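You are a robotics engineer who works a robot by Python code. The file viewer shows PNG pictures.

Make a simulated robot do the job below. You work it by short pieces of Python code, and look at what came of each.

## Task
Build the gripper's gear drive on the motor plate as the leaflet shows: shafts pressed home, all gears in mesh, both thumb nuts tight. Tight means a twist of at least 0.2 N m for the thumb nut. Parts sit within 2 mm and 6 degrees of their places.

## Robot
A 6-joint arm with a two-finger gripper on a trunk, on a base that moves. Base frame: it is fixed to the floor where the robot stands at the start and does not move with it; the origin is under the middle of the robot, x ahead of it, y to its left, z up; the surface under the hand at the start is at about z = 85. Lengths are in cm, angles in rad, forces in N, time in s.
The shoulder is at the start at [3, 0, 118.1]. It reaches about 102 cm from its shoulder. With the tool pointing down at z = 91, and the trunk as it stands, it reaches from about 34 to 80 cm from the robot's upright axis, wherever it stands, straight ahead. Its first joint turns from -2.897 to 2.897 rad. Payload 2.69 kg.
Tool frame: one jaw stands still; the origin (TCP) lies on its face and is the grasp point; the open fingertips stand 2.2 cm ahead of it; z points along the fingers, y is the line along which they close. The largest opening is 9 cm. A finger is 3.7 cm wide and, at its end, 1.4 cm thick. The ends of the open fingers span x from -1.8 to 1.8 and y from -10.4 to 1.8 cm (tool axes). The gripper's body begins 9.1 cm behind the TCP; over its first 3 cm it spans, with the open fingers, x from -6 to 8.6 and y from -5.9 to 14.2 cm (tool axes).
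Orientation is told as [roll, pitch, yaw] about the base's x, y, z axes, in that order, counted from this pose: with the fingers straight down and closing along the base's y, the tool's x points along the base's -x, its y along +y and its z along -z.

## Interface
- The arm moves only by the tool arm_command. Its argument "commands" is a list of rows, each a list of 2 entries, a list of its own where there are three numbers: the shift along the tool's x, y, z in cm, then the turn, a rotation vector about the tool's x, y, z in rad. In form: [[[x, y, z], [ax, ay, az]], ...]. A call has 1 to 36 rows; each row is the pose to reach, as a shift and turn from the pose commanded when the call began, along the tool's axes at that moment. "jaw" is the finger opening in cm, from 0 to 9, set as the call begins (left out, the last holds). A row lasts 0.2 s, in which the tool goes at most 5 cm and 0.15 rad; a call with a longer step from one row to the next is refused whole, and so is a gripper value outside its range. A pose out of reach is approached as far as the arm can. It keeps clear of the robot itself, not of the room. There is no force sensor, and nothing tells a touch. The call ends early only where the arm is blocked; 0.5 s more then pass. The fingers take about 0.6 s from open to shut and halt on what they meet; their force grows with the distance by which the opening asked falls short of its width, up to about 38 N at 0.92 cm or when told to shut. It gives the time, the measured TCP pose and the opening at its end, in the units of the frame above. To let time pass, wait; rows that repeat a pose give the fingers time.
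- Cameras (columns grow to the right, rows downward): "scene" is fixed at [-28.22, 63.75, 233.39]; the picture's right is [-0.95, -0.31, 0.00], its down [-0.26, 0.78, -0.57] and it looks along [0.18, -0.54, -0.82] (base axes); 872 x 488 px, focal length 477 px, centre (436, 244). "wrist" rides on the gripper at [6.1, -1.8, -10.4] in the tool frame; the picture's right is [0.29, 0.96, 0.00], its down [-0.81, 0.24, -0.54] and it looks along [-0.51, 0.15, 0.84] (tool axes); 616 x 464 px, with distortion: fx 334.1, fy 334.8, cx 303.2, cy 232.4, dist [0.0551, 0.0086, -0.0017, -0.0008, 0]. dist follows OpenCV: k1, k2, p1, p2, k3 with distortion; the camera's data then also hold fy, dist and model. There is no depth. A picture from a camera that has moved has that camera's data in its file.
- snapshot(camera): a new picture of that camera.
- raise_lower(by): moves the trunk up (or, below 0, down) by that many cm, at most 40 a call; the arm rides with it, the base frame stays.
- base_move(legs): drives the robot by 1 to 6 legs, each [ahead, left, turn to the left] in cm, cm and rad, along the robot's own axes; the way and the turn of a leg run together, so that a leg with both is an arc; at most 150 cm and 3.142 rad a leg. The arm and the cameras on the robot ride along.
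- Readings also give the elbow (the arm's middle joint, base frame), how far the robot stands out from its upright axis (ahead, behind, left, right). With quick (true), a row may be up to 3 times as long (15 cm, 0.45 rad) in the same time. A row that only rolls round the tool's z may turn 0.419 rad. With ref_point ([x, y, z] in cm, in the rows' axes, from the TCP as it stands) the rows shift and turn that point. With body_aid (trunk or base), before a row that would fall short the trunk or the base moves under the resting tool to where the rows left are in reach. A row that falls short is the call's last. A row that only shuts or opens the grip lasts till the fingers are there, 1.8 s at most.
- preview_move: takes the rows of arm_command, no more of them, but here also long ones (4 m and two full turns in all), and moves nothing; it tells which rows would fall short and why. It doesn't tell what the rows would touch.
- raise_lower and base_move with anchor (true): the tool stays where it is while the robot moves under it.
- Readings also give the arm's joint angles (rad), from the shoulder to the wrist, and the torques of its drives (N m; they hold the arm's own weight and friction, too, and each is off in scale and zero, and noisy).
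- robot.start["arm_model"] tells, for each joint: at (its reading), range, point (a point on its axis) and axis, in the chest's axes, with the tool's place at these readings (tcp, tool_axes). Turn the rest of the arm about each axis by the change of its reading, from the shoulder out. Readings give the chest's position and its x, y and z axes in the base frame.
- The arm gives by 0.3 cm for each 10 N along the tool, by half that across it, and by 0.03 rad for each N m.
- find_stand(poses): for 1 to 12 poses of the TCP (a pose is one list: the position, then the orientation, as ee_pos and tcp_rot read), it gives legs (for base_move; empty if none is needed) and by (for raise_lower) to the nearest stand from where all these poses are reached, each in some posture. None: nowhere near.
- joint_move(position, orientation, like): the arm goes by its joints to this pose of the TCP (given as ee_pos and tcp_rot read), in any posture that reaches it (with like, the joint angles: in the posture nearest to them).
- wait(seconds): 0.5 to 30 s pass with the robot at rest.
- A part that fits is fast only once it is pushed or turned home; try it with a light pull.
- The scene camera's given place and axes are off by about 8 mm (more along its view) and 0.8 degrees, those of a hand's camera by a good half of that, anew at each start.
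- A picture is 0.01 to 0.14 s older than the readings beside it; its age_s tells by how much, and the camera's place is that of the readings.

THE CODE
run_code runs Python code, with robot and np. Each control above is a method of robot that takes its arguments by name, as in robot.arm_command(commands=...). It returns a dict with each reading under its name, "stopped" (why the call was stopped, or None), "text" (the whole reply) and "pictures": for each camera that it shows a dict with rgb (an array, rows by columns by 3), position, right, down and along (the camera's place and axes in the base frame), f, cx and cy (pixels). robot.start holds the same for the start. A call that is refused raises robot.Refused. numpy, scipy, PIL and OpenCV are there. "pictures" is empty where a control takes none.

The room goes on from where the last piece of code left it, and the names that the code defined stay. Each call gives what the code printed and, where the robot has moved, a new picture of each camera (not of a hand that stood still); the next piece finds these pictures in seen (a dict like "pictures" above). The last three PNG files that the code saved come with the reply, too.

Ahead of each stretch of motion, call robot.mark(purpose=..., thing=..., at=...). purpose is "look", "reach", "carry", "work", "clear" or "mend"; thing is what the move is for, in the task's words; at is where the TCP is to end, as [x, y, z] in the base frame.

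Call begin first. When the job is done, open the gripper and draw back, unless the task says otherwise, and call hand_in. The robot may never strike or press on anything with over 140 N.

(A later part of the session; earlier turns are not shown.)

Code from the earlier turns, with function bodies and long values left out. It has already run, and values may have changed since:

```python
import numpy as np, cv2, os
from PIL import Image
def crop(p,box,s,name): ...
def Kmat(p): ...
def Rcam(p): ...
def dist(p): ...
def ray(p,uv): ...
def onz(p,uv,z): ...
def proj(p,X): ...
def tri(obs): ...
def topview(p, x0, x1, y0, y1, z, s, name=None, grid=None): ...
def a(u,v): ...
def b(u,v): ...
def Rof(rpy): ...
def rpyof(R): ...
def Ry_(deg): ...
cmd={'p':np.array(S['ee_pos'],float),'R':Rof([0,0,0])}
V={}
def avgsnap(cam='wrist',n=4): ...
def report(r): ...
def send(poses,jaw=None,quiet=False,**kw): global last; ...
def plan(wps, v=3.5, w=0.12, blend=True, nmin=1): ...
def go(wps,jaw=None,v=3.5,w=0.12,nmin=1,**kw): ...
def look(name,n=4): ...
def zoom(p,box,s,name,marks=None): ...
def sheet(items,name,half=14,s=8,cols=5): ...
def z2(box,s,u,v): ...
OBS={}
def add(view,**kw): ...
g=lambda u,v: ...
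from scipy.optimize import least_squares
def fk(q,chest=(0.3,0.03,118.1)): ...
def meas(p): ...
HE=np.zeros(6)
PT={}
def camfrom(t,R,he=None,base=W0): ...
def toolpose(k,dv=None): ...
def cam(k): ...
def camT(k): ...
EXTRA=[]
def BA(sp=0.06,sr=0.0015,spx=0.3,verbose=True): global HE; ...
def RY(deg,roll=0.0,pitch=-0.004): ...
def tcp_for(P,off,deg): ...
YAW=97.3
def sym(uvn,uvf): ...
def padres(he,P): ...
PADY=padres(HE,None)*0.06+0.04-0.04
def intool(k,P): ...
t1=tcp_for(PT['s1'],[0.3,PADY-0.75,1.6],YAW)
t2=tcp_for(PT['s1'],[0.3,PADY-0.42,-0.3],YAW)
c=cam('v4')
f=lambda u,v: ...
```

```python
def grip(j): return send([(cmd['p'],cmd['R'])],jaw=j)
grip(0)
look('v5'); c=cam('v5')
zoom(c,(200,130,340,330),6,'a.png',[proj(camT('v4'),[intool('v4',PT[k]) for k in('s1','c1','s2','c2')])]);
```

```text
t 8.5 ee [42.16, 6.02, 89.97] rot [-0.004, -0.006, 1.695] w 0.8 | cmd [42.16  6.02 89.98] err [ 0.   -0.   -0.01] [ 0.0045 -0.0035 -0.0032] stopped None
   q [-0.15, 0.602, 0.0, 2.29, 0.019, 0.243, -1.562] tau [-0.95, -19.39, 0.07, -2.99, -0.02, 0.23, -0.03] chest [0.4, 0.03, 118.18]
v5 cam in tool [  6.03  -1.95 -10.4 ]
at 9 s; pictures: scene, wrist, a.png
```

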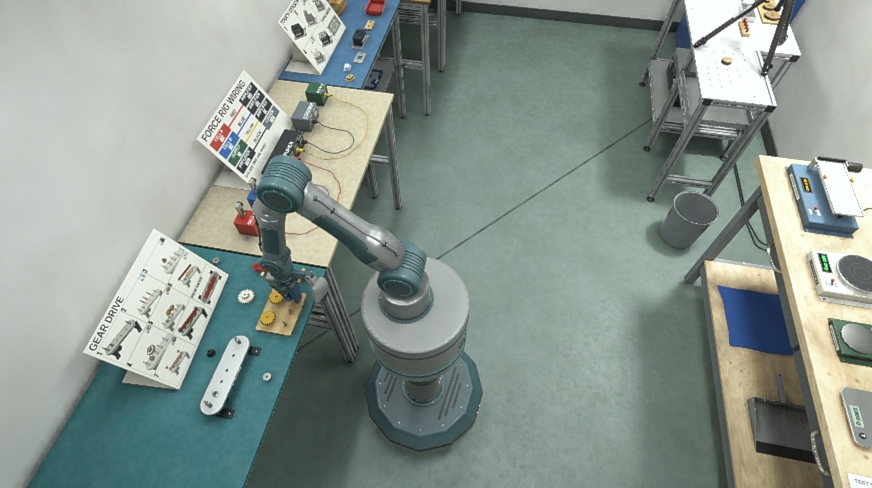

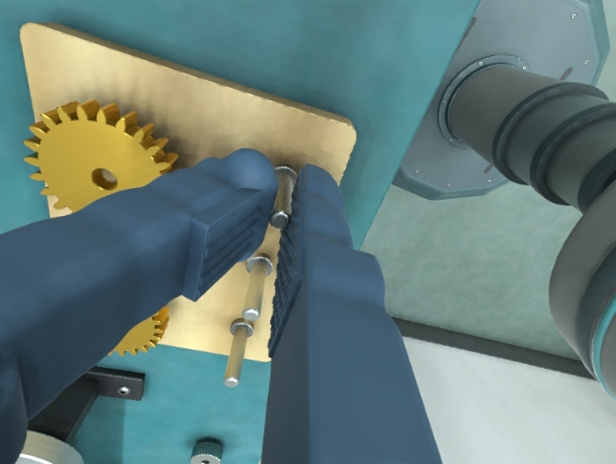

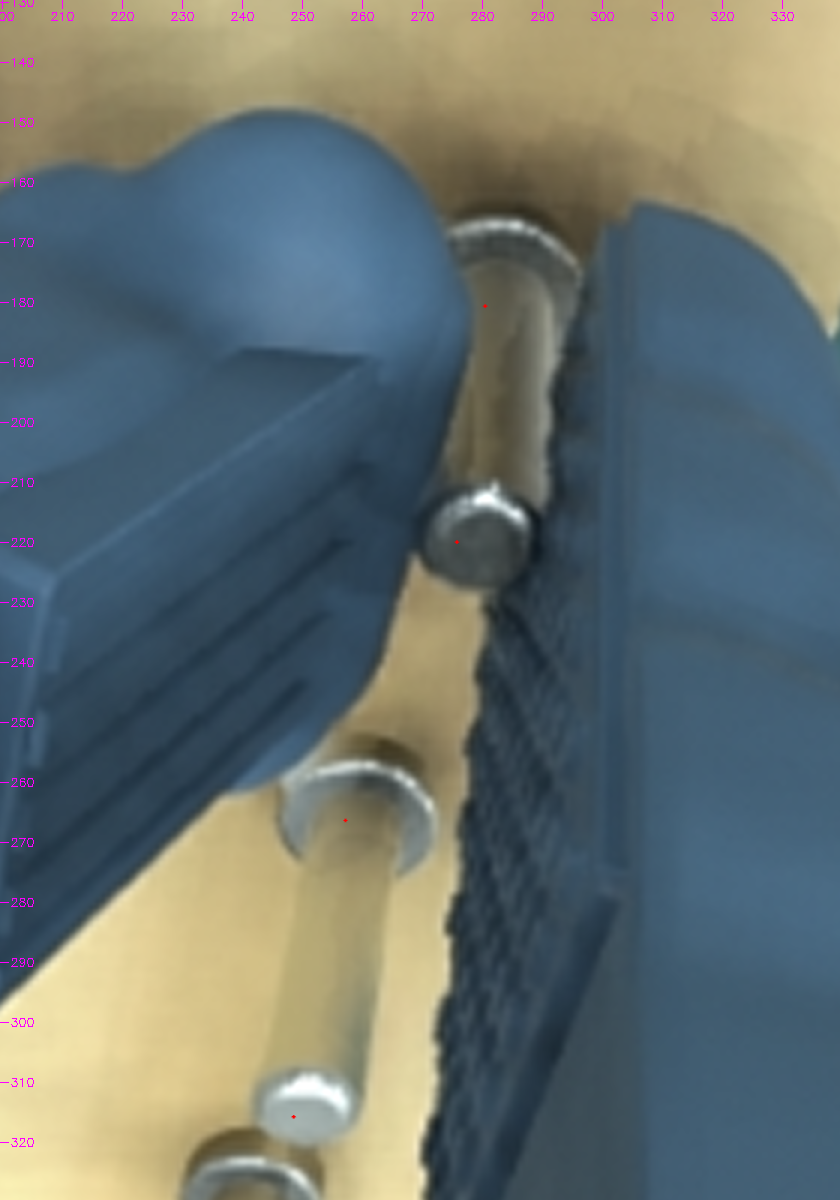

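```python
robot.mark(purpose='carry',thing='first shaft',at=[48.7,39.8,94.2])
p0=cmd['p'].copy()
th=tcp_for(PT['h3'],[0.2,-0.29,8.9],YAW); print(th)
ps=plan([(p0+[0,0,2.5],None)],v=1.0)
save=dict(cmd); cmd['p']=ps[-1][0]
ps2=plan([(p0+[0,0.5,8],None),([45.5,22,101.5],None),(th+[0,-1,1],None),(th,None)],v=3.5)
cmd.update(save)
send(ps+ps2)
look('v6'); c=cam('v6')
zoom(c,(230,20,350,250),6,'a.png',[proj(c,[PT[k] for k in('h1','h2','h3')])]);
```

```text
[48.64769945 39.81886288 99.97676202]
t 12.9 ee [48.66, 39.85, 99.77] rot [-0.002, -0.005, 1.695] w 0.8 | cmd [48.65 39.82 99.98] err [ 0.01  0.03 -0.21] [ 0.0032 -0.0016 -0.0032] stopped None
   q [-0.719, 0.717, 0.0, 1.588, 0.003, 0.827, -0.977] tau [-0.84, -26.88, 0.08, -7.21, 0.03, 0.0, -0.02] chest [0.37, 0.28, 118.12]
v6 cam in tool [  5.95  -1.86 -10.41]
at 13 s; pictures: scene, wrist, a.png
```

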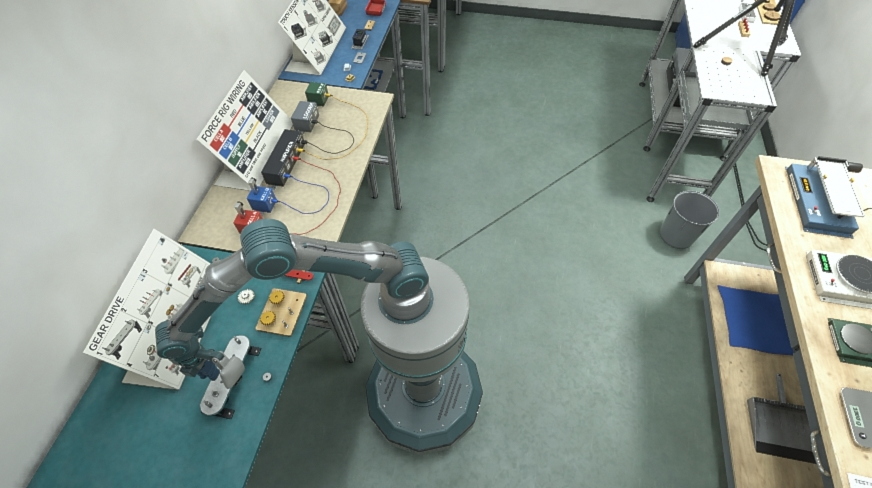

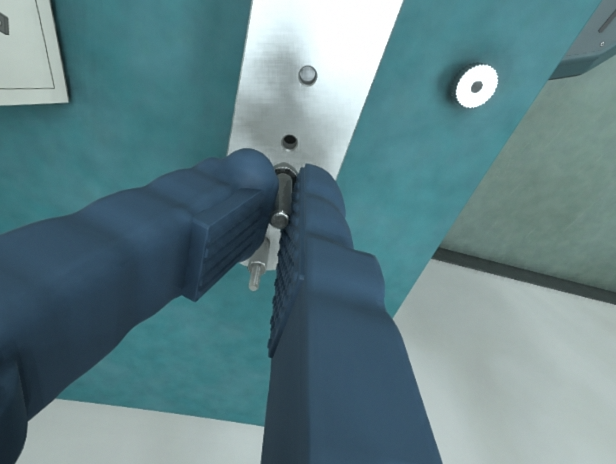

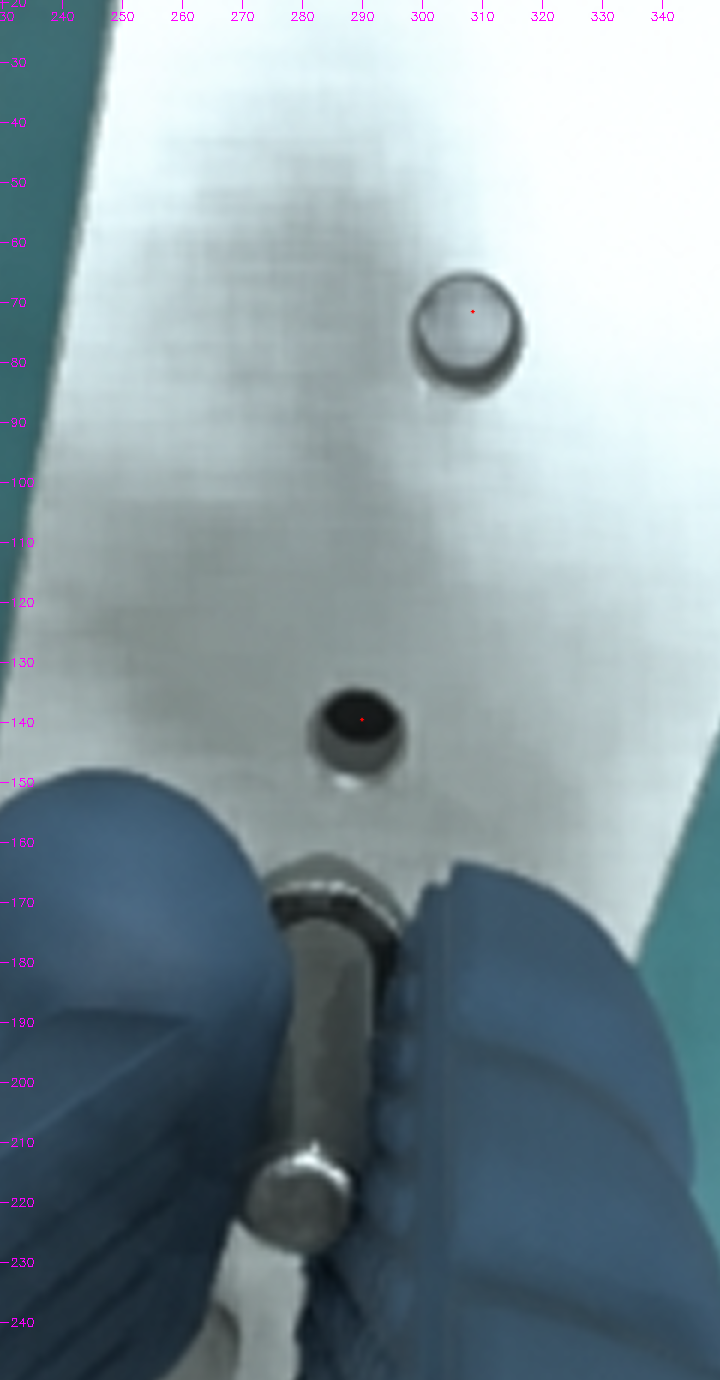

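```python
def circ(C,r,n=48,R=None):
    a=np.linspace(0,2*np.pi,n,endpoint=False); d=np.c_[np.cos(a),np.sin(a),0*a]*r
    return np.array(C)+(d if R is None else d@R.T)
def samp(img,uv):
    uv=np.asarray(uv,np.float32); return cv2.remap(img,uv[...,0],uv[...,1],cv2.INTER_CUBIC,borderMode=cv2.BORDER_REPLICATE)
def edges(p,uv,nrm,srch=2.0,sign=0,ch=None):
    ts=np.arange(-srch-1,srch+1.01,0.1); G=uv[:,None,:]+ts[None,:,None]*nrm[:,None,:]
    I=samp(p['img'],G)
    if ch is not None: I=(I@np.array(ch,np.float32))[...,None]
    D=(I[:,10:]-I[:,:-10]); tt=ts[5:-5]
    g=np.linalg.norm(D,axis=2) if sign==0 else sign*D.mean(2)
    g=g*(np.abs(tt)<=srch+1e-6)
    j=g.argmax(1); pk=g[np.arange(len(j)),j]
    w=np.clip(g-0.7*pk[:,None],0,None)*(np.abs(tt[None]-tt[j][:,None])<1.2)
    t=(w*tt).sum(1)/np.maximum(w.sum(1),1e-6)
    ok=(np.abs(tt[j])<srch-0.05)
    return uv+t[:,None]*nrm,pk*ok
def fitcirc(p,C,r,srch=2.0,sign=0,thr=6,mask=None,ch=None,fixr=False,it=3,n=72):
    C=np.array(C,float)
    for i in range(it):
        uv=proj(p,circ(C,r,n)); tg=np.roll(uv,-1,0)-np.roll(uv,1,0); nr=np.c_[tg[:,1],-tg[:,0]]; nr/=np.linalg.norm(nr,axis=1)[:,None]
        nr*=np.sign(((uv-uv.mean(0))*nr).sum(1))[:,None]
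        e,pk=edges(p,uv,nr,srch if i==0 else min(srch,1.3),sign,ch); ok=pk>thr
        ok&=(uv[:,0]>2)&(uv[:,0]<613)&(uv[:,1]>2)&(uv[:,1]<461)
        if mask is not None: ok&=mask(uv)
        X=np.array([onz(p,q,C[2]) for q in e[ok]])[:,:2]
        s=least_squares(lambda x:np.linalg.norm(X-x[:2],axis=1)-(r if fixr else x[2]),[C[0],C[1],r],loss='soft_l1',f_scale=0.012)
        C[:2]=s.x[:2]; r=r if fixr else s.x[2]
    return C,r,e[ok],np.std(s.fun)
c=cam('v6'); ims=[]
for k,uv in(('h2',(307.4,75.3)),('h3',(289,142))):
    C,r,e,sd=fitcirc(c,onz(c,uv,PT[k][2]),0.45,sign=1); print(k,np.round(C,2),round(r,3),len(e),round(sd,3),proj(c,C)); add('v6',**{k:proj(c,C)[0]})
    u,v=np.int32(uv); ims.append(zoom(c,(u-16,v-16,u+16,v+16),18,None,[e,proj(c,C)]))
C,r,e,sd=fitcirc(c,onz(c,(477,87),PT['nut1'][2]),0.3,sign=1); print('nut',C,r,sd); add('v6',nut1=proj(c,C)[0])
Image.fromarray(np.hstack(ims)).save('a.png')
cT=camT('v6')
zoom(cT,(255,150,315,240),14,'b.png');
zoom(cT,(225,225,300,300),12,'c.png');
BA()
print('h3 in tool',intool('v6',PT['h3']),'h2',intool('v6',PT['h2']))
```

```text
h2 [49.39 36.26 91.08] 0.486 63 0.008 [[307.26802631  75.55825689]]
h3 [48.94 39.8  91.08] 0.428 69 0.022 [[289.24942932 141.83570424]]
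nut [38.78749137 33.14563685 86.40833162] 0.341697489098205 0.009830814808258643
cost 22.2 HE [ 0.1398  0.5814 -0.0065 -0.0019 -0.0045 -0.0013] sd [0.0708 0.0545 0.2998 0.0017 0.0017 0.0021]
v0 [ 0.0166  0.0369  0.0131  0.0008 -0.0001  0.0006] {}
v1 [ 0.0033 -0.0072  0.018  -0.0006  0.0002  0.0009] {}
v2 [ 0.0151  0.037  -0.0031  0.0005 -0.0002 -0.0013] {}
v3 [-0.0337  0.0115 -0.0159 -0.0013  0.0009  0.0004] {'s3': [-0.2, -0.5]}
v4 [-0.0042 -0.0705 -0.0083  0.0016 -0.0009 -0.0008] {}
v6 [ 0.0021 -0.0141 -0.0035  0.     -0.0002  0.0001] {}
br0 [42.88 -4.1  87.18] [0.08 0.07 0.62]
br1 [47.19 -3.6  87.18] [0.14 0.07 0.62]
br2 [51.97 -3.02 87.18] [0.2  0.07 0.62]
br3 [55.52 -2.66 87.18] [0.25 0.08 0.62]
br4 [62.74 -1.83 87.18] [0.36 0.08 0.62]
c1 [42.57  5.86 86.82] [0.05 0.06 0.31]
c2 [41.9  10.82 86.83] [0.05 0.06 0.31]
c3 [41.24 15.75 86.83] [0.05 0.07 0.31]
g1 [48.9   7.69 88.74] [0.07 0.09 0.34]
h1 [50.01 31.44 90.99] [0.07 0.1  0.31]
h2 [49.39 36.26 90.99] [0.07 0.09 0.31]
h3 [48.93 39.82 90.99] [0.08 0.1  0.31]
nut1 [38.77 33.12 86.35] [0.07 0.08 0.31]
pin [60.38 31.82 87.12] [0.28 0.41 0.56]
s1 [42.57  5.81 90.27] [0.05 0.06 0.31]
s2 [41.91 10.75 90.26] [0.05 0.06 0.31]
s3 [41.23 15.67 90.26] [0.05 0.06 0.31]
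scrA [46.82 26.55 85.7 ] [0.06 0.1  0.31]
scrB [44.23 46.76 85.7 ] [0.1  0.18 0.31]
h3 in tool [ 0.15239149 -0.21585106  8.77247691] h2 [ 3.74600716 -0.23434305  8.76261493]
at 13 s; pictures: a.png, b.png, c.png
```

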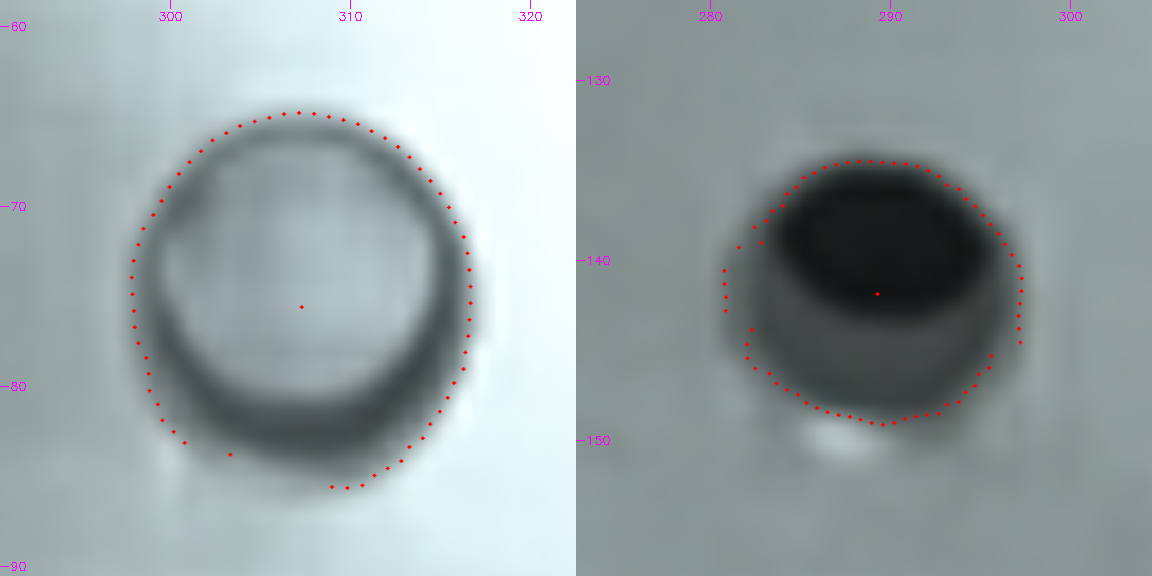

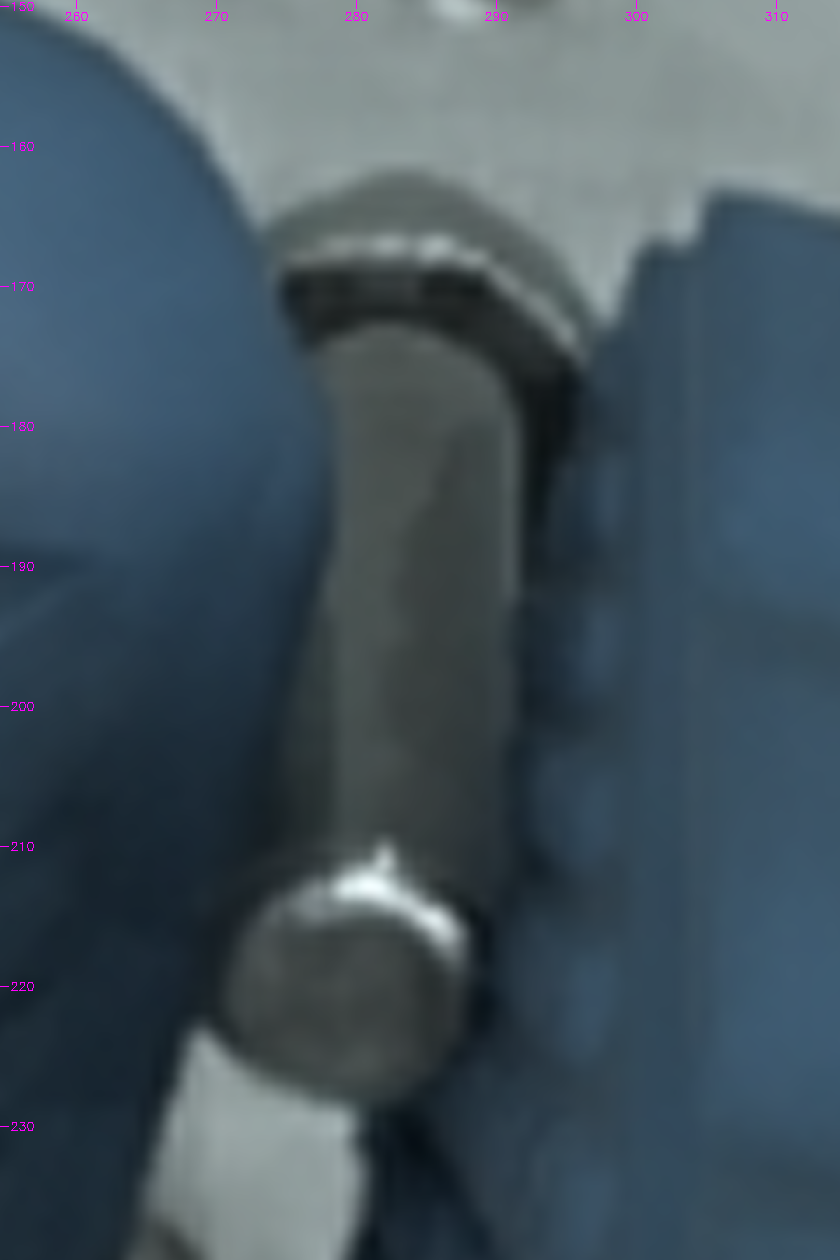

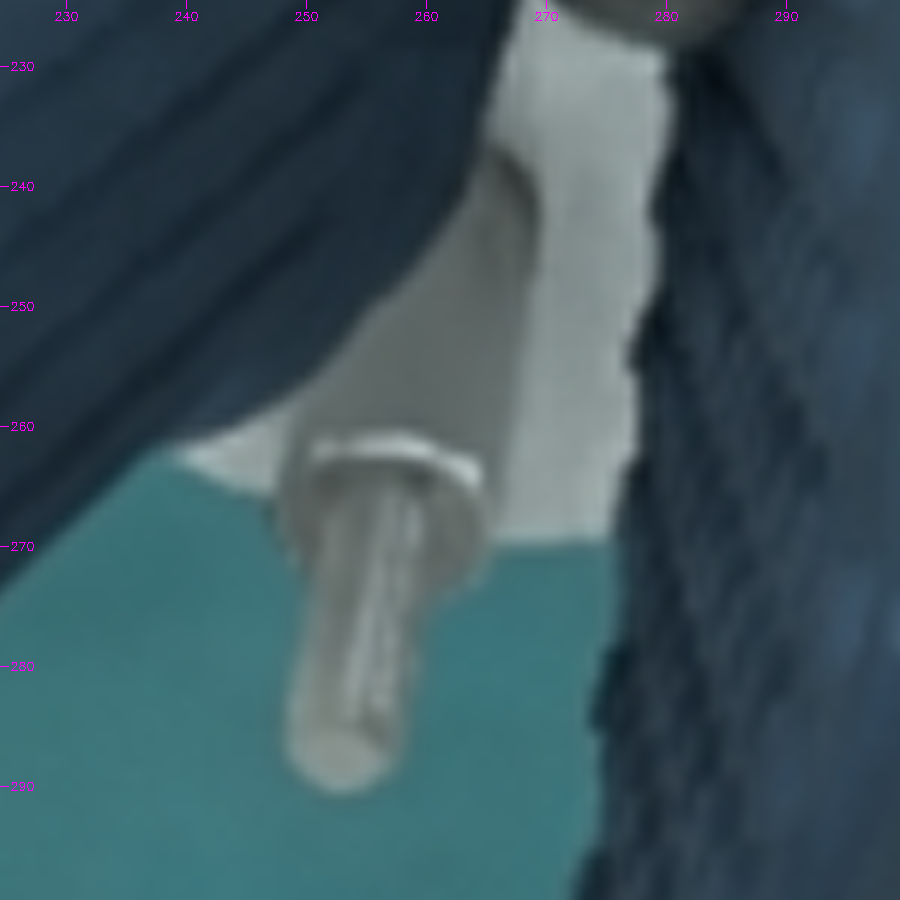

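```python
add('v6',h3=(289.1,142.6),h2=(307.3,75.6)); BA(verbose=False)
cT=camT('v6')
top=onz(cT,(279.1,220.6),intool('v4',PT['s1'])[2]); col=onz(cT,(283.0,180.3),intool('v4',PT['c1'])[2]); print(top,col)
for z in (4.2,4.4,4.6,4.8,5.0):
    print(z,[np.round(proj(cT,circ([col[0],col[1],z],r))[:,1].min(),1) for r in(0.3,0.38)])
zoom(cT,(255,150,315,240),12,'b.png',[proj(cT,circ(top,0.3)),proj(cT,circ(top+[0,0,0.08],0.38)),proj(cT,circ(col,0.7)),proj(cT,circ(col,0.38))]);
tip=col+(col-top)/(col[2]-top[2])*(4.7-col[2])
def delta(k,Pt,Pw): t,R=toolpose(k); return np.array(Pw)-(t+R@np.array(Pt))
d=delta('v6',tip,PT['h3']); print('delta',d, 'tilt',rpyof(toolpose('v6')[1]))
go([(cmd['p']+d+[0,0,0.6],RY(YAW,roll=0.001,pitch=0.0))],v=1.2)
look('v7'); c=cam('v7')
zoom(c,(230,60,350,250),6,'a.png',[proj(c,[PT[k] for k in('h1','h2','h3')])]);
```

```text
cost 21.8 HE [ 0.1421  0.5712 -0.0058 -0.0022 -0.0048 -0.0015] sd [0.0708 0.0541 0.2998 0.0017 0.0017 0.0021]
[ 0.20153188 -0.29057984 -0.22333857] [ 0.19933765 -0.32423734  3.22123483]
4.2 [np.float64(165.4), np.float64(163.8)]
4.4 [np.float64(163.8), np.float64(162.1)]
4.6 [np.float64(162.2), np.float64(160.6)]
4.8 [np.float64(160.7), np.float64(159.0)]
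5.0 [np.float64(159.1), np.float64(157.5)]
delta [-0.12546182  0.09128801 -4.07327904] tilt [-0.00192797 -0.00411842  1.69504376]
t 14.3 ee [48.57, 39.96, 96.53] rot [-0.002, -0.005, 1.695] w 0.8 | cmd [48.52 39.91 96.5 ] err [0.05 0.05 0.03] [ 0.0053 -0.0023 -0.0032] stopped None
   q [-0.719, 0.768, 0.0, 1.599, 0.003, 0.766, -0.977] tau [-1.15, -27.08, 0.09, -7.2, -0.08, 0.1, 0.06] chest [0.37, 0.29, 118.12]
v7 cam in tool [  6.16  -1.82 -10.43]
at 14 s; pictures: scene, wrist, b.png, a.png
```

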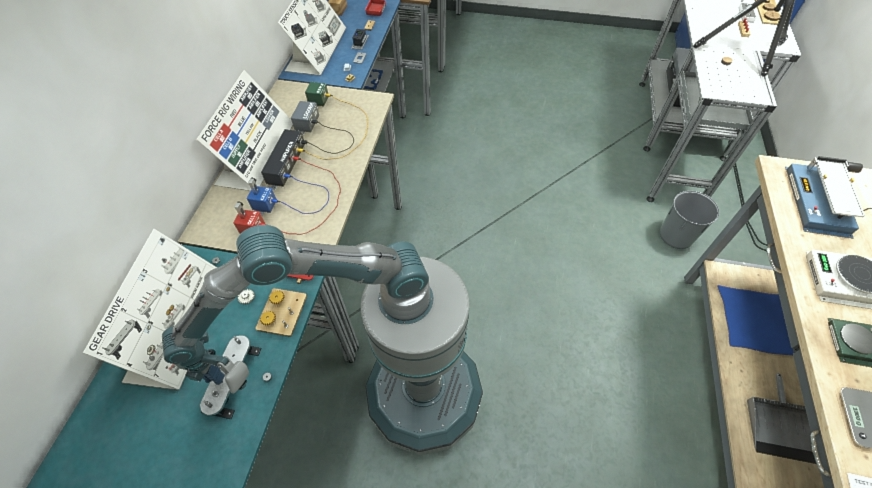

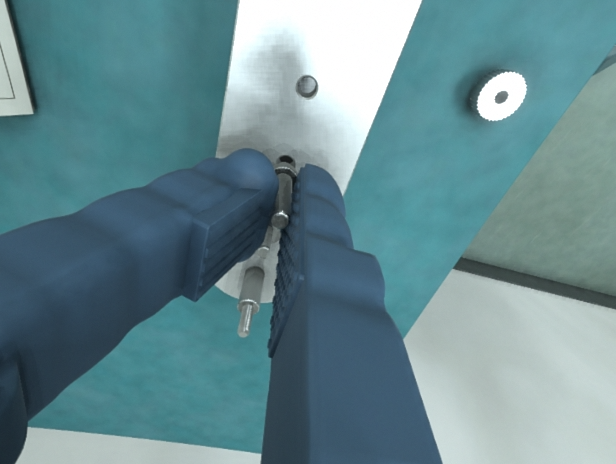

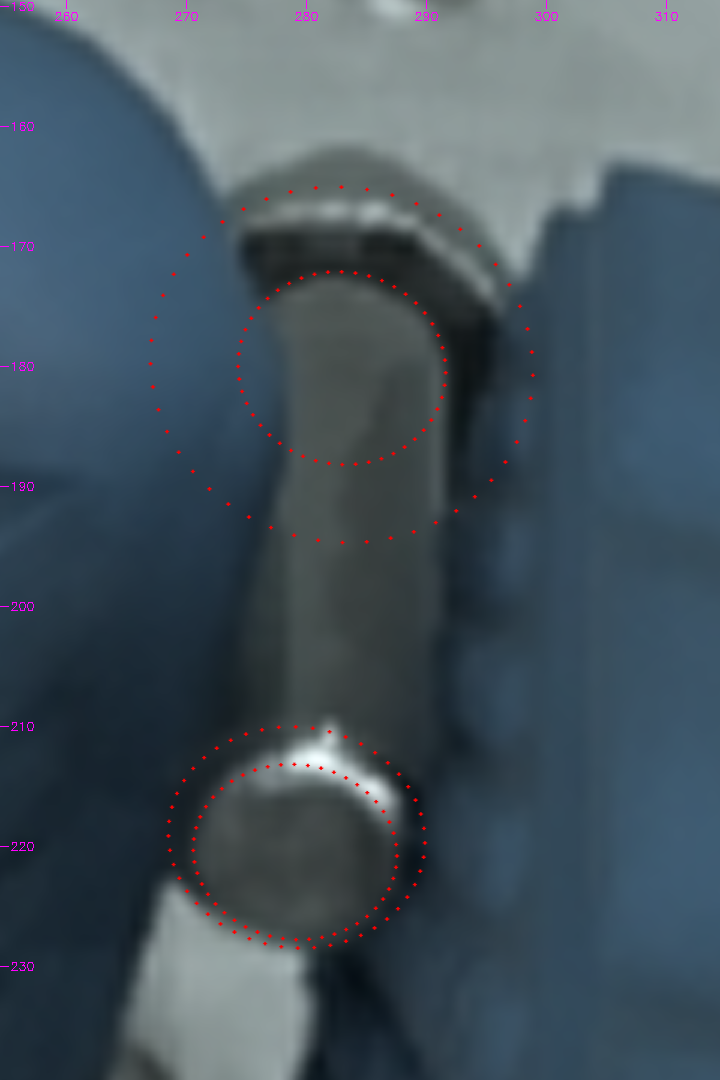

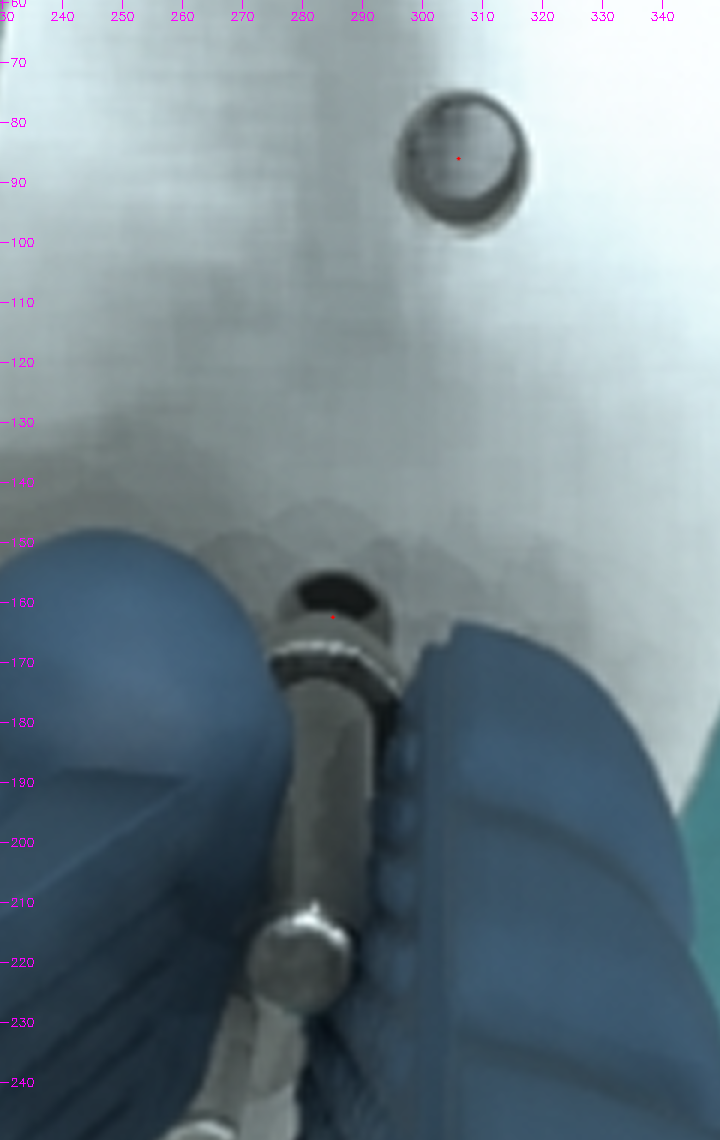

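```python
def auto(view,k,r,uv=None,show=None,**kw):
    c=cam(view); C0_=PT[k] if uv is None else onz(c,uv,PT[k][2])
    C,rr,e,sd=fitcirc(c,C0_,r,**kw); q=proj(c,C)[0]; add(view,**{k:q}); print(view,k,'r',round(rr,3),'n',len(e),'sd',round(sd,3),'uv',np.round(q,1),'off',np.round(C-PT[k],2))
    if show is not None:
        u,v=np.int32(q); h=int(max(16,np.abs(e-q).max()+4)); show.append(cv2.resize(zoom(c,(u-h,v-h,u+h,v+h),400/(2*h),None,[e,q]),(400,400)))
    return C,rr
def showl(l,name,cols=3):
    l=list(l)
    while len(l)%cols: l.append(np.zeros_like(l[0]))
    Image.fromarray(np.vstack([np.hstack(l[i:i+cols]) for i in range(0,len(l),cols)])).save(name)
sh=[]
auto('v7','h2',0.49,uv=(306.6,86.8),sign=1,show=sh,srch=1.2); auto('v7','nut1',0.34,uv=(501,97),sign=1,show=sh)
auto('v7','h3',0.49,uv=(285.4,163.6),sign=1,show=sh,srch=1.2,fixr=True,mask=lambda uv:uv[:,1]<165)
showl(sh,'a.png')
BA(verbose=False)
tip=col+(col-top)/(col[2]-top[2])*(4.5-col[2])
print(intool('v7',PT['h3']),tip,delta('v7',tip,PT['h3']),rpyof(toolpose('v7')[1]))
```

```text
v7 h2 r 0.494 n 65 sd 0.005 uv [306.5  87.4] off [-0.05  0.04  0.  ]
v7 nut1 r 0.343 n 72 sd 0.008 uv [500.9  96.9] off [-0.12  0.02  0.  ]
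v7 h3 r 0.49 n 35 sd 0.014 uv [285.1 164.5] off [-0.05  0.1   0.  ]
cost 24.0 HE [ 0.1559  0.5576 -0.0052 -0.0024 -0.0056 -0.0023] sd [0.0701 0.0528 0.2998 0.0017 0.0017 0.0018]
[ 0.07663654 -0.29769805  5.43433419] [ 0.19852307 -0.33673237  4.5       ] [-0.05206179  0.12012276 -0.93392744] [-0.00235001 -0.00400696  1.69452934]
at 14 s; pictures: a.png
```

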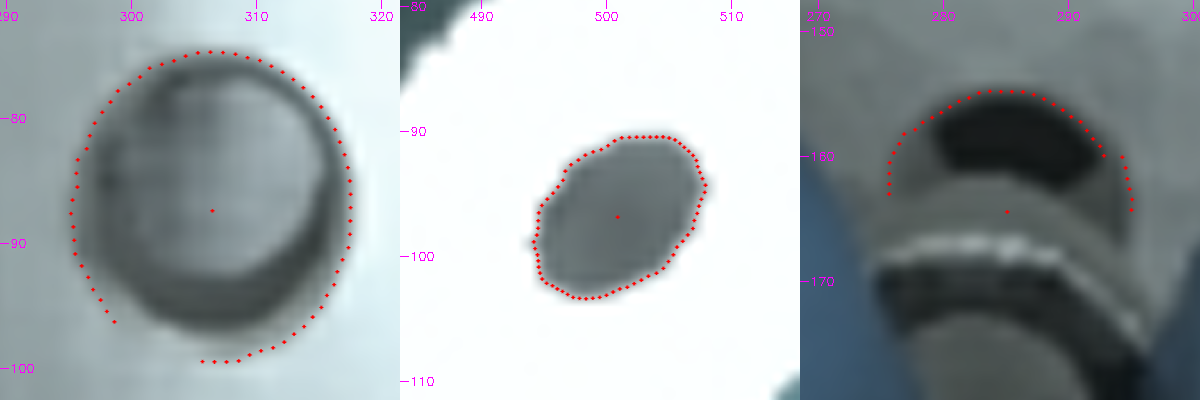

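```python
robot.mark(purpose='work',thing='first shaft',at=[48.5,40.0,94.55])
p0=cmd['p']+[-0.04,0.08,0]
send([(p0+[0,0,-dz],cmd['R']) for dz in(0.3,0.7,1.1,1.5,1.9)])
look('v8'); c=cam('v8')
zoom(c,(230,60,350,250),6,'a.png',[proj(c,[PT[k] for k in('h1','h2','h3')])]);
```

```text
t 15.4 ee [48.38, 39.98, 94.98] rot [-0.003, -0.002, 1.694] w 0.8 | cmd [48.48 39.99 94.6 ] err [-0.1  -0.01  0.38] [ 0.0025 -0.0037 -0.0042] stopped None
   q [-0.723, 0.796, 0.0, 1.595, 0.0, 0.745, -0.972] tau [-1.65, -22.41, 0.23, -6.09, -0.04, -0.52, 0.02] chest [0.29, 0.21, 118.18]
v8 cam in tool [  6.16  -1.98 -10.38]
at 15 s; pictures: scene, wrist, a.png
```

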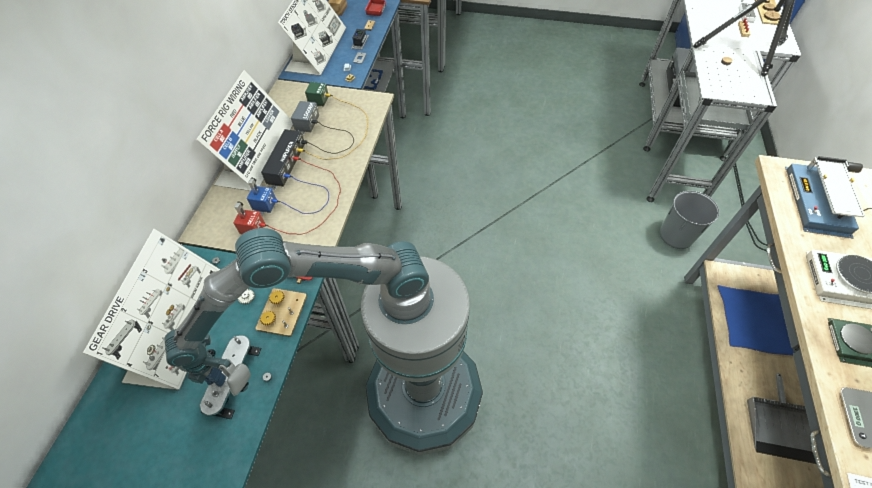

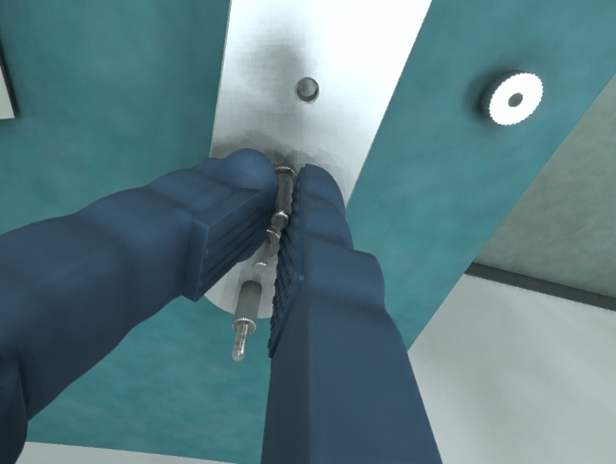

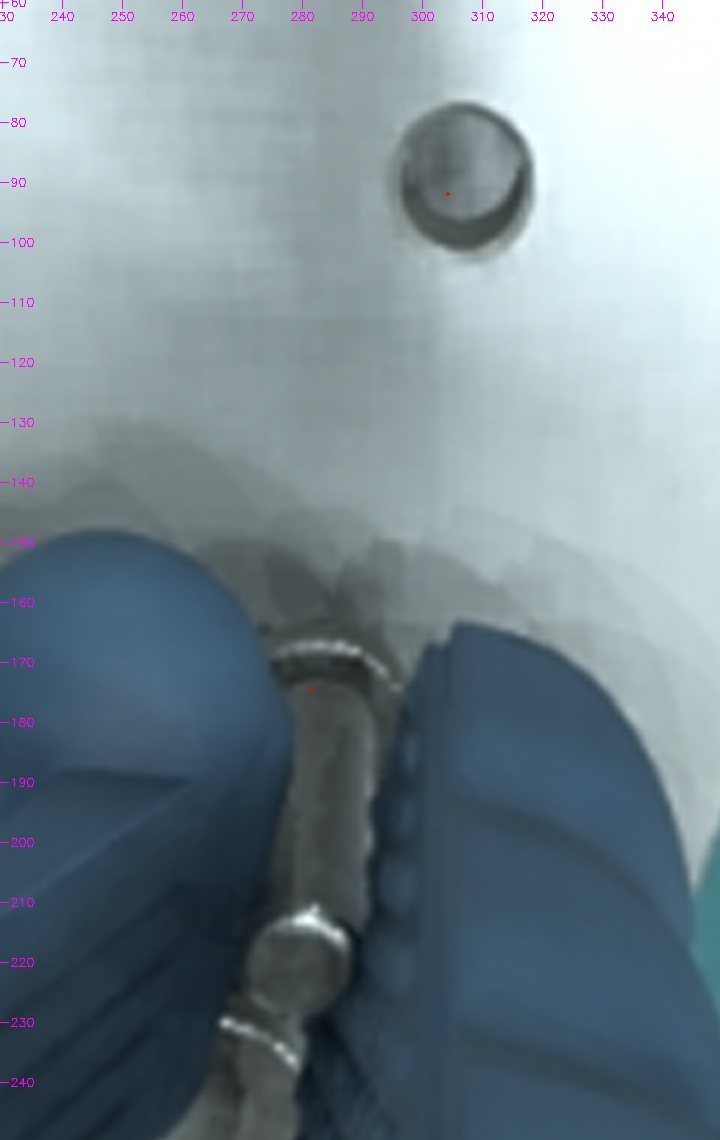

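```python
p0=cmd['p'].copy()
send([(p0+[0,0,-dz],cmd['R']) for dz in(0.3,0.6,0.85,0.85)])
look('v9'); c=cam('v9')
sh=[]
for v in('v8','v9'):
    auto(v,'h2',0.49,uv=(306.6,89.8),sign=1,show=sh,srch=2); auto(v,'nut1',0.34,uv=(515,100),sign=1,show=sh,srch=3)
BA(verbose=False)
for v in('v8','v9'): print(intool(v,PT['h3']),toolpose(v)[0])
zoom(c,(230,60,350,250),6,'a.png',[proj(c,[PT[k] for k in('h1','h2','h3')])]); showl(sh,'b.png',2)
```

```text
t 16.3 ee [48.52, 40.02, 94.52] rot [-0.002, -0.004, 1.695] w 0.8 | cmd [48.48 39.99 93.75] err [0.04 0.03 0.77] [ 0.0043 -0.0025 -0.0032] stopped None
   q [-0.721, 0.808, 0.0, 1.59, 0.003, 0.738, -0.976] tau [-0.39, -17.11, 0.08, -4.21, -0.12, -0.75, -0.04] chest [0.21, 0.11, 118.11]
v9 cam in tool [  6.04  -1.9  -10.49]
v8 h2 r 0.448 n 69 sd 0.017 uv [307.1  89.2] off [-0.07 -0.14  0.  ]
v8 nut1 r 0.342 n 72 sd 0.007 uv [515.   99.7] off [-0.04 -0.09  0.  ]
v9 h2 r 0.447 n 64 sd 0.015 uv [307.7  91.3] off [ 0.02 -0.04  0.  ]
v9 nut1 r 0.343 n 72 sd 0.009 uv [521.5 101.5] off [-0.03 -0.    0.  ]
cost 28.0 HE [ 0.1539  0.5668 -0.01   -0.002  -0.0054 -0.0024] sd [0.0695 0.0524 0.2998 0.0017 0.0016 0.0016]
[ 0.25141558 -0.34759655  3.9695743 ] [48.51926187 40.04296748 95.01566781]
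[ 0.26782402 -0.32120245  3.48226231] [48.53980974 40.05594616 94.52844175]
at 16 s; pictures: scene, wrist, a.png, b.png
```

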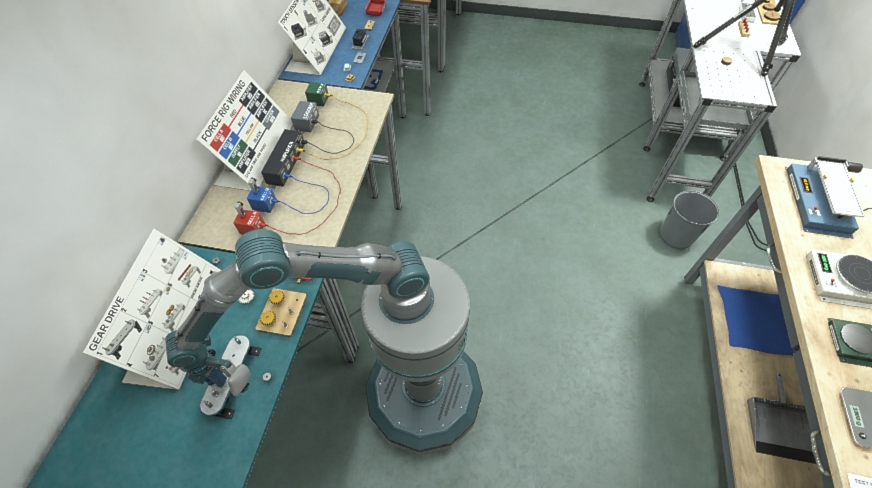

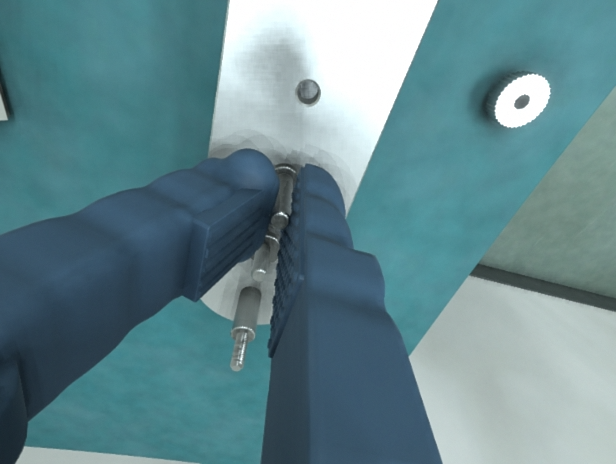

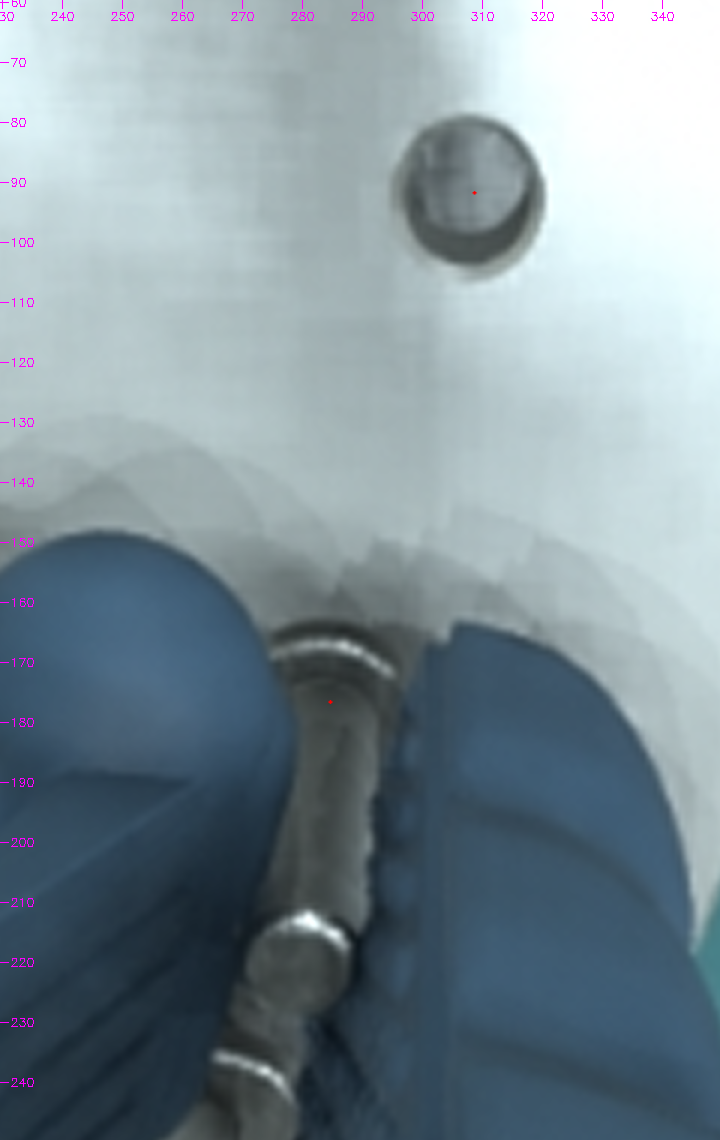

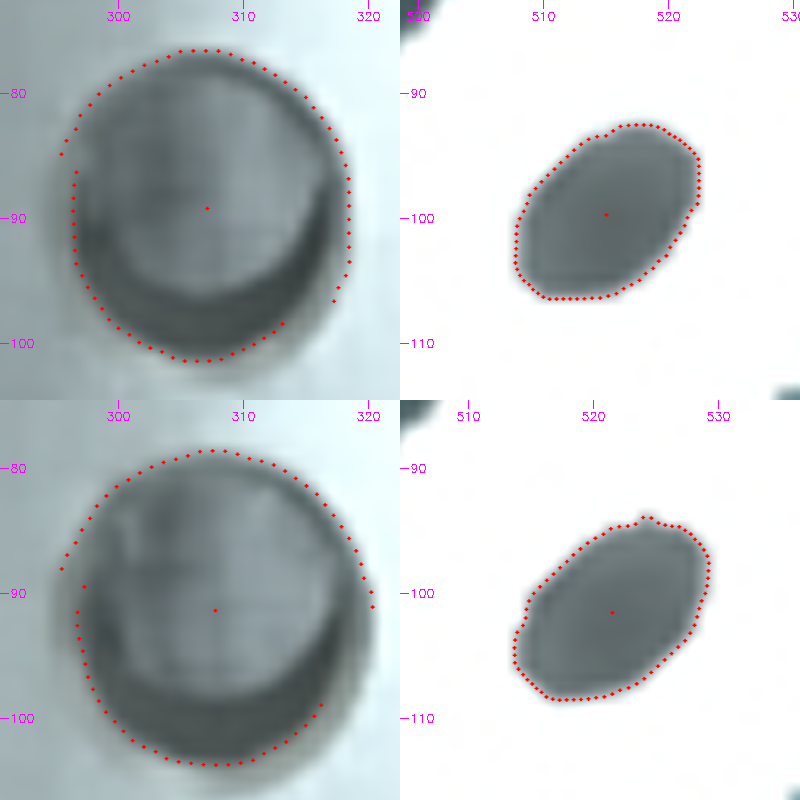

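```python
p0=cmd['p'].copy()
send([(p0+[0,0,-dz],cmd['R']) for dz in(0.3,0.55,0.55)])
look('v10')
send([(np.r_[p0[:2],z],cmd['R']) for z in(93.8,94.4,94.75,94.75)])
look('v11')
for v in('v10','v11'):
    auto(v,'nut1',0.34,uv=(521.5,101.5),sign=1,srch=3)
    c=cam(v); print(toolpose(v)[0])
ims=[zoom(V[v],(250,70,330,250),5,None) for v in('v9','v10','v11')]; Image.fromarray(np.hstack(ims)).save('a.png')
```

```text
t 17.0 ee [48.44, 40.12, 94.44] rot [-0.001, -0.005, 1.695] w 0.8 | cmd [48.48 39.99 93.2 ] err [-0.04  0.13  1.24] [ 0.0052 -0.0014 -0.0032] stopped None
   q [-0.721, 0.813, 0.0, 1.585, 0.005, 0.738, -0.977] tau [0.07, -12.93, 0.16, -2.46, -0.33, -1.47, 0.01] chest [0.07, 0.11, 118.17]
v10 cam in tool [  6.27  -1.92 -10.33]
t 17.9 ee [48.43, 40.14, 94.46] rot [0.003, -0.001, 1.692] w 0.8 | cmd [48.48 39.99 94.75] err [-0.05  0.15 -0.29] [ 0.0007  0.0021 -0.0062] stopped None
   q [-0.723, 0.803, 0.0, 1.597, 0.0, 0.74, -0.97] tau [-2.79, -33.63, 0.24, -8.84, 0.21, 0.18, 0.04] chest [0.39, 0.34, 118.1]
v11 cam in tool [  6.05  -1.88 -10.26]
v10 nut1 r 0.344 n 72 sd 0.008 uv [523.3 101.9] off [-0.09 -0.    0.  ]
[48.51060827 40.04446067 94.40624692]
v11 nut1 r 0.346 n 72 sd 0.009 uv [521.1 101.4] off [-0.08  0.11  0.  ]
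[48.47135585 40.16560422 94.38600177]
at 18 s; pictures: scene, wrist, a.png
```

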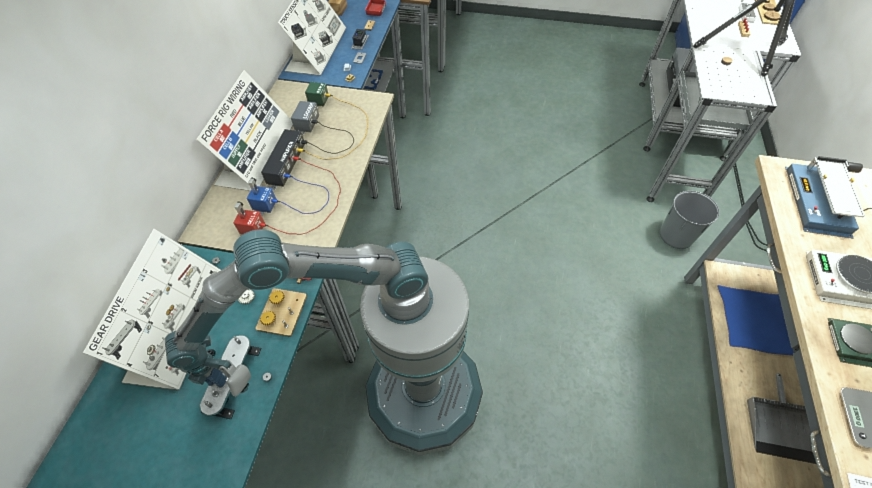

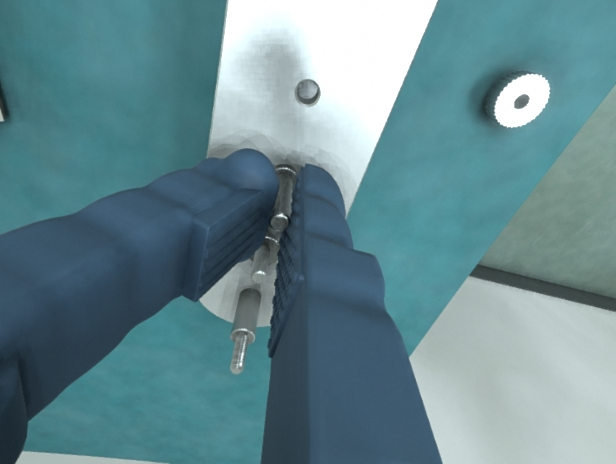

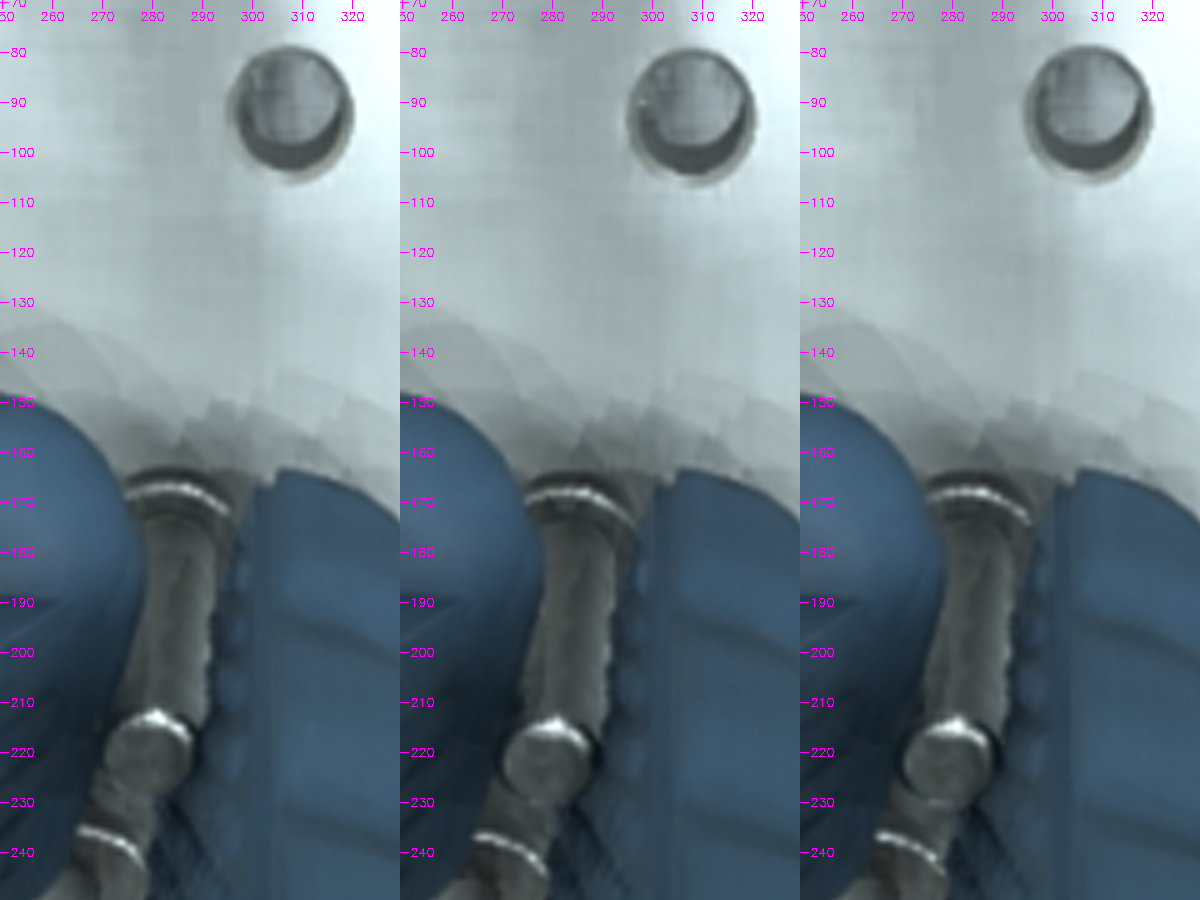

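```python
for v in('v8','v9','v10','v11'):
    for k in('h2','nut1'): OBS.pop((v,k),None)
BA(verbose=False)
robot.mark(purpose='clear',thing='first shaft',at=[47.8,39.9,99.5])
yt=Ry_(YAW)[:,1]; xt=Ry_(YAW)[:,0]
def release(z0,ztop,jaw,side=0.6,extra=(0,0,0)):
    p=np.r_[cmd['p'][:2],z0]; R=cmd['R']; y=R[:,1]
    ps=[(p,R),(p,R),(p+y*side*0.5+[0,0,0.1],R)]
    n=max(2,int(np.ceil((ztop-z0)/1.8)))
    for i in range(1,n+1): ps.append((p+y*side+np.array([0,0,(ztop-z0)*i/n])+np.array(extra)*(i/n)**2,R))
    return send(ps,jaw=jaw)
release(94.45,99.5,3.0,0.8)
look('v12'); c=cam('v12')
zoom(c,(200,60,350,310),5,'a.png',[proj(c,[PT[k] for k in('h1','h2','h3')])]);
```

```text
cost 24.0 HE [ 0.1559  0.5576 -0.0052 -0.0024 -0.0056 -0.0023] sd [0.0701 0.0528 0.2998 0.0017 0.0017 0.0018]
t 19.6 ee [47.75, 39.95, 99.58] rot [0.002, 0.003, 1.699] w 3.0 | cmd [47.69 39.89 99.5 ] err [0.06 0.06 0.08] [-0.0031  0.0006  0.0008] stopped None
   q [-0.73, 0.714, 0.0, 1.606, 0.0, 0.82, -0.969] tau [-1.48, -26.14, -0.03, -7.53, -0.04, -0.02, 0.06] chest [0.23, 0.23, 118.13]
v12 cam in tool [  6.17  -2.06 -10.28]
at 20 s; pictures: scene, wrist, a.png
```

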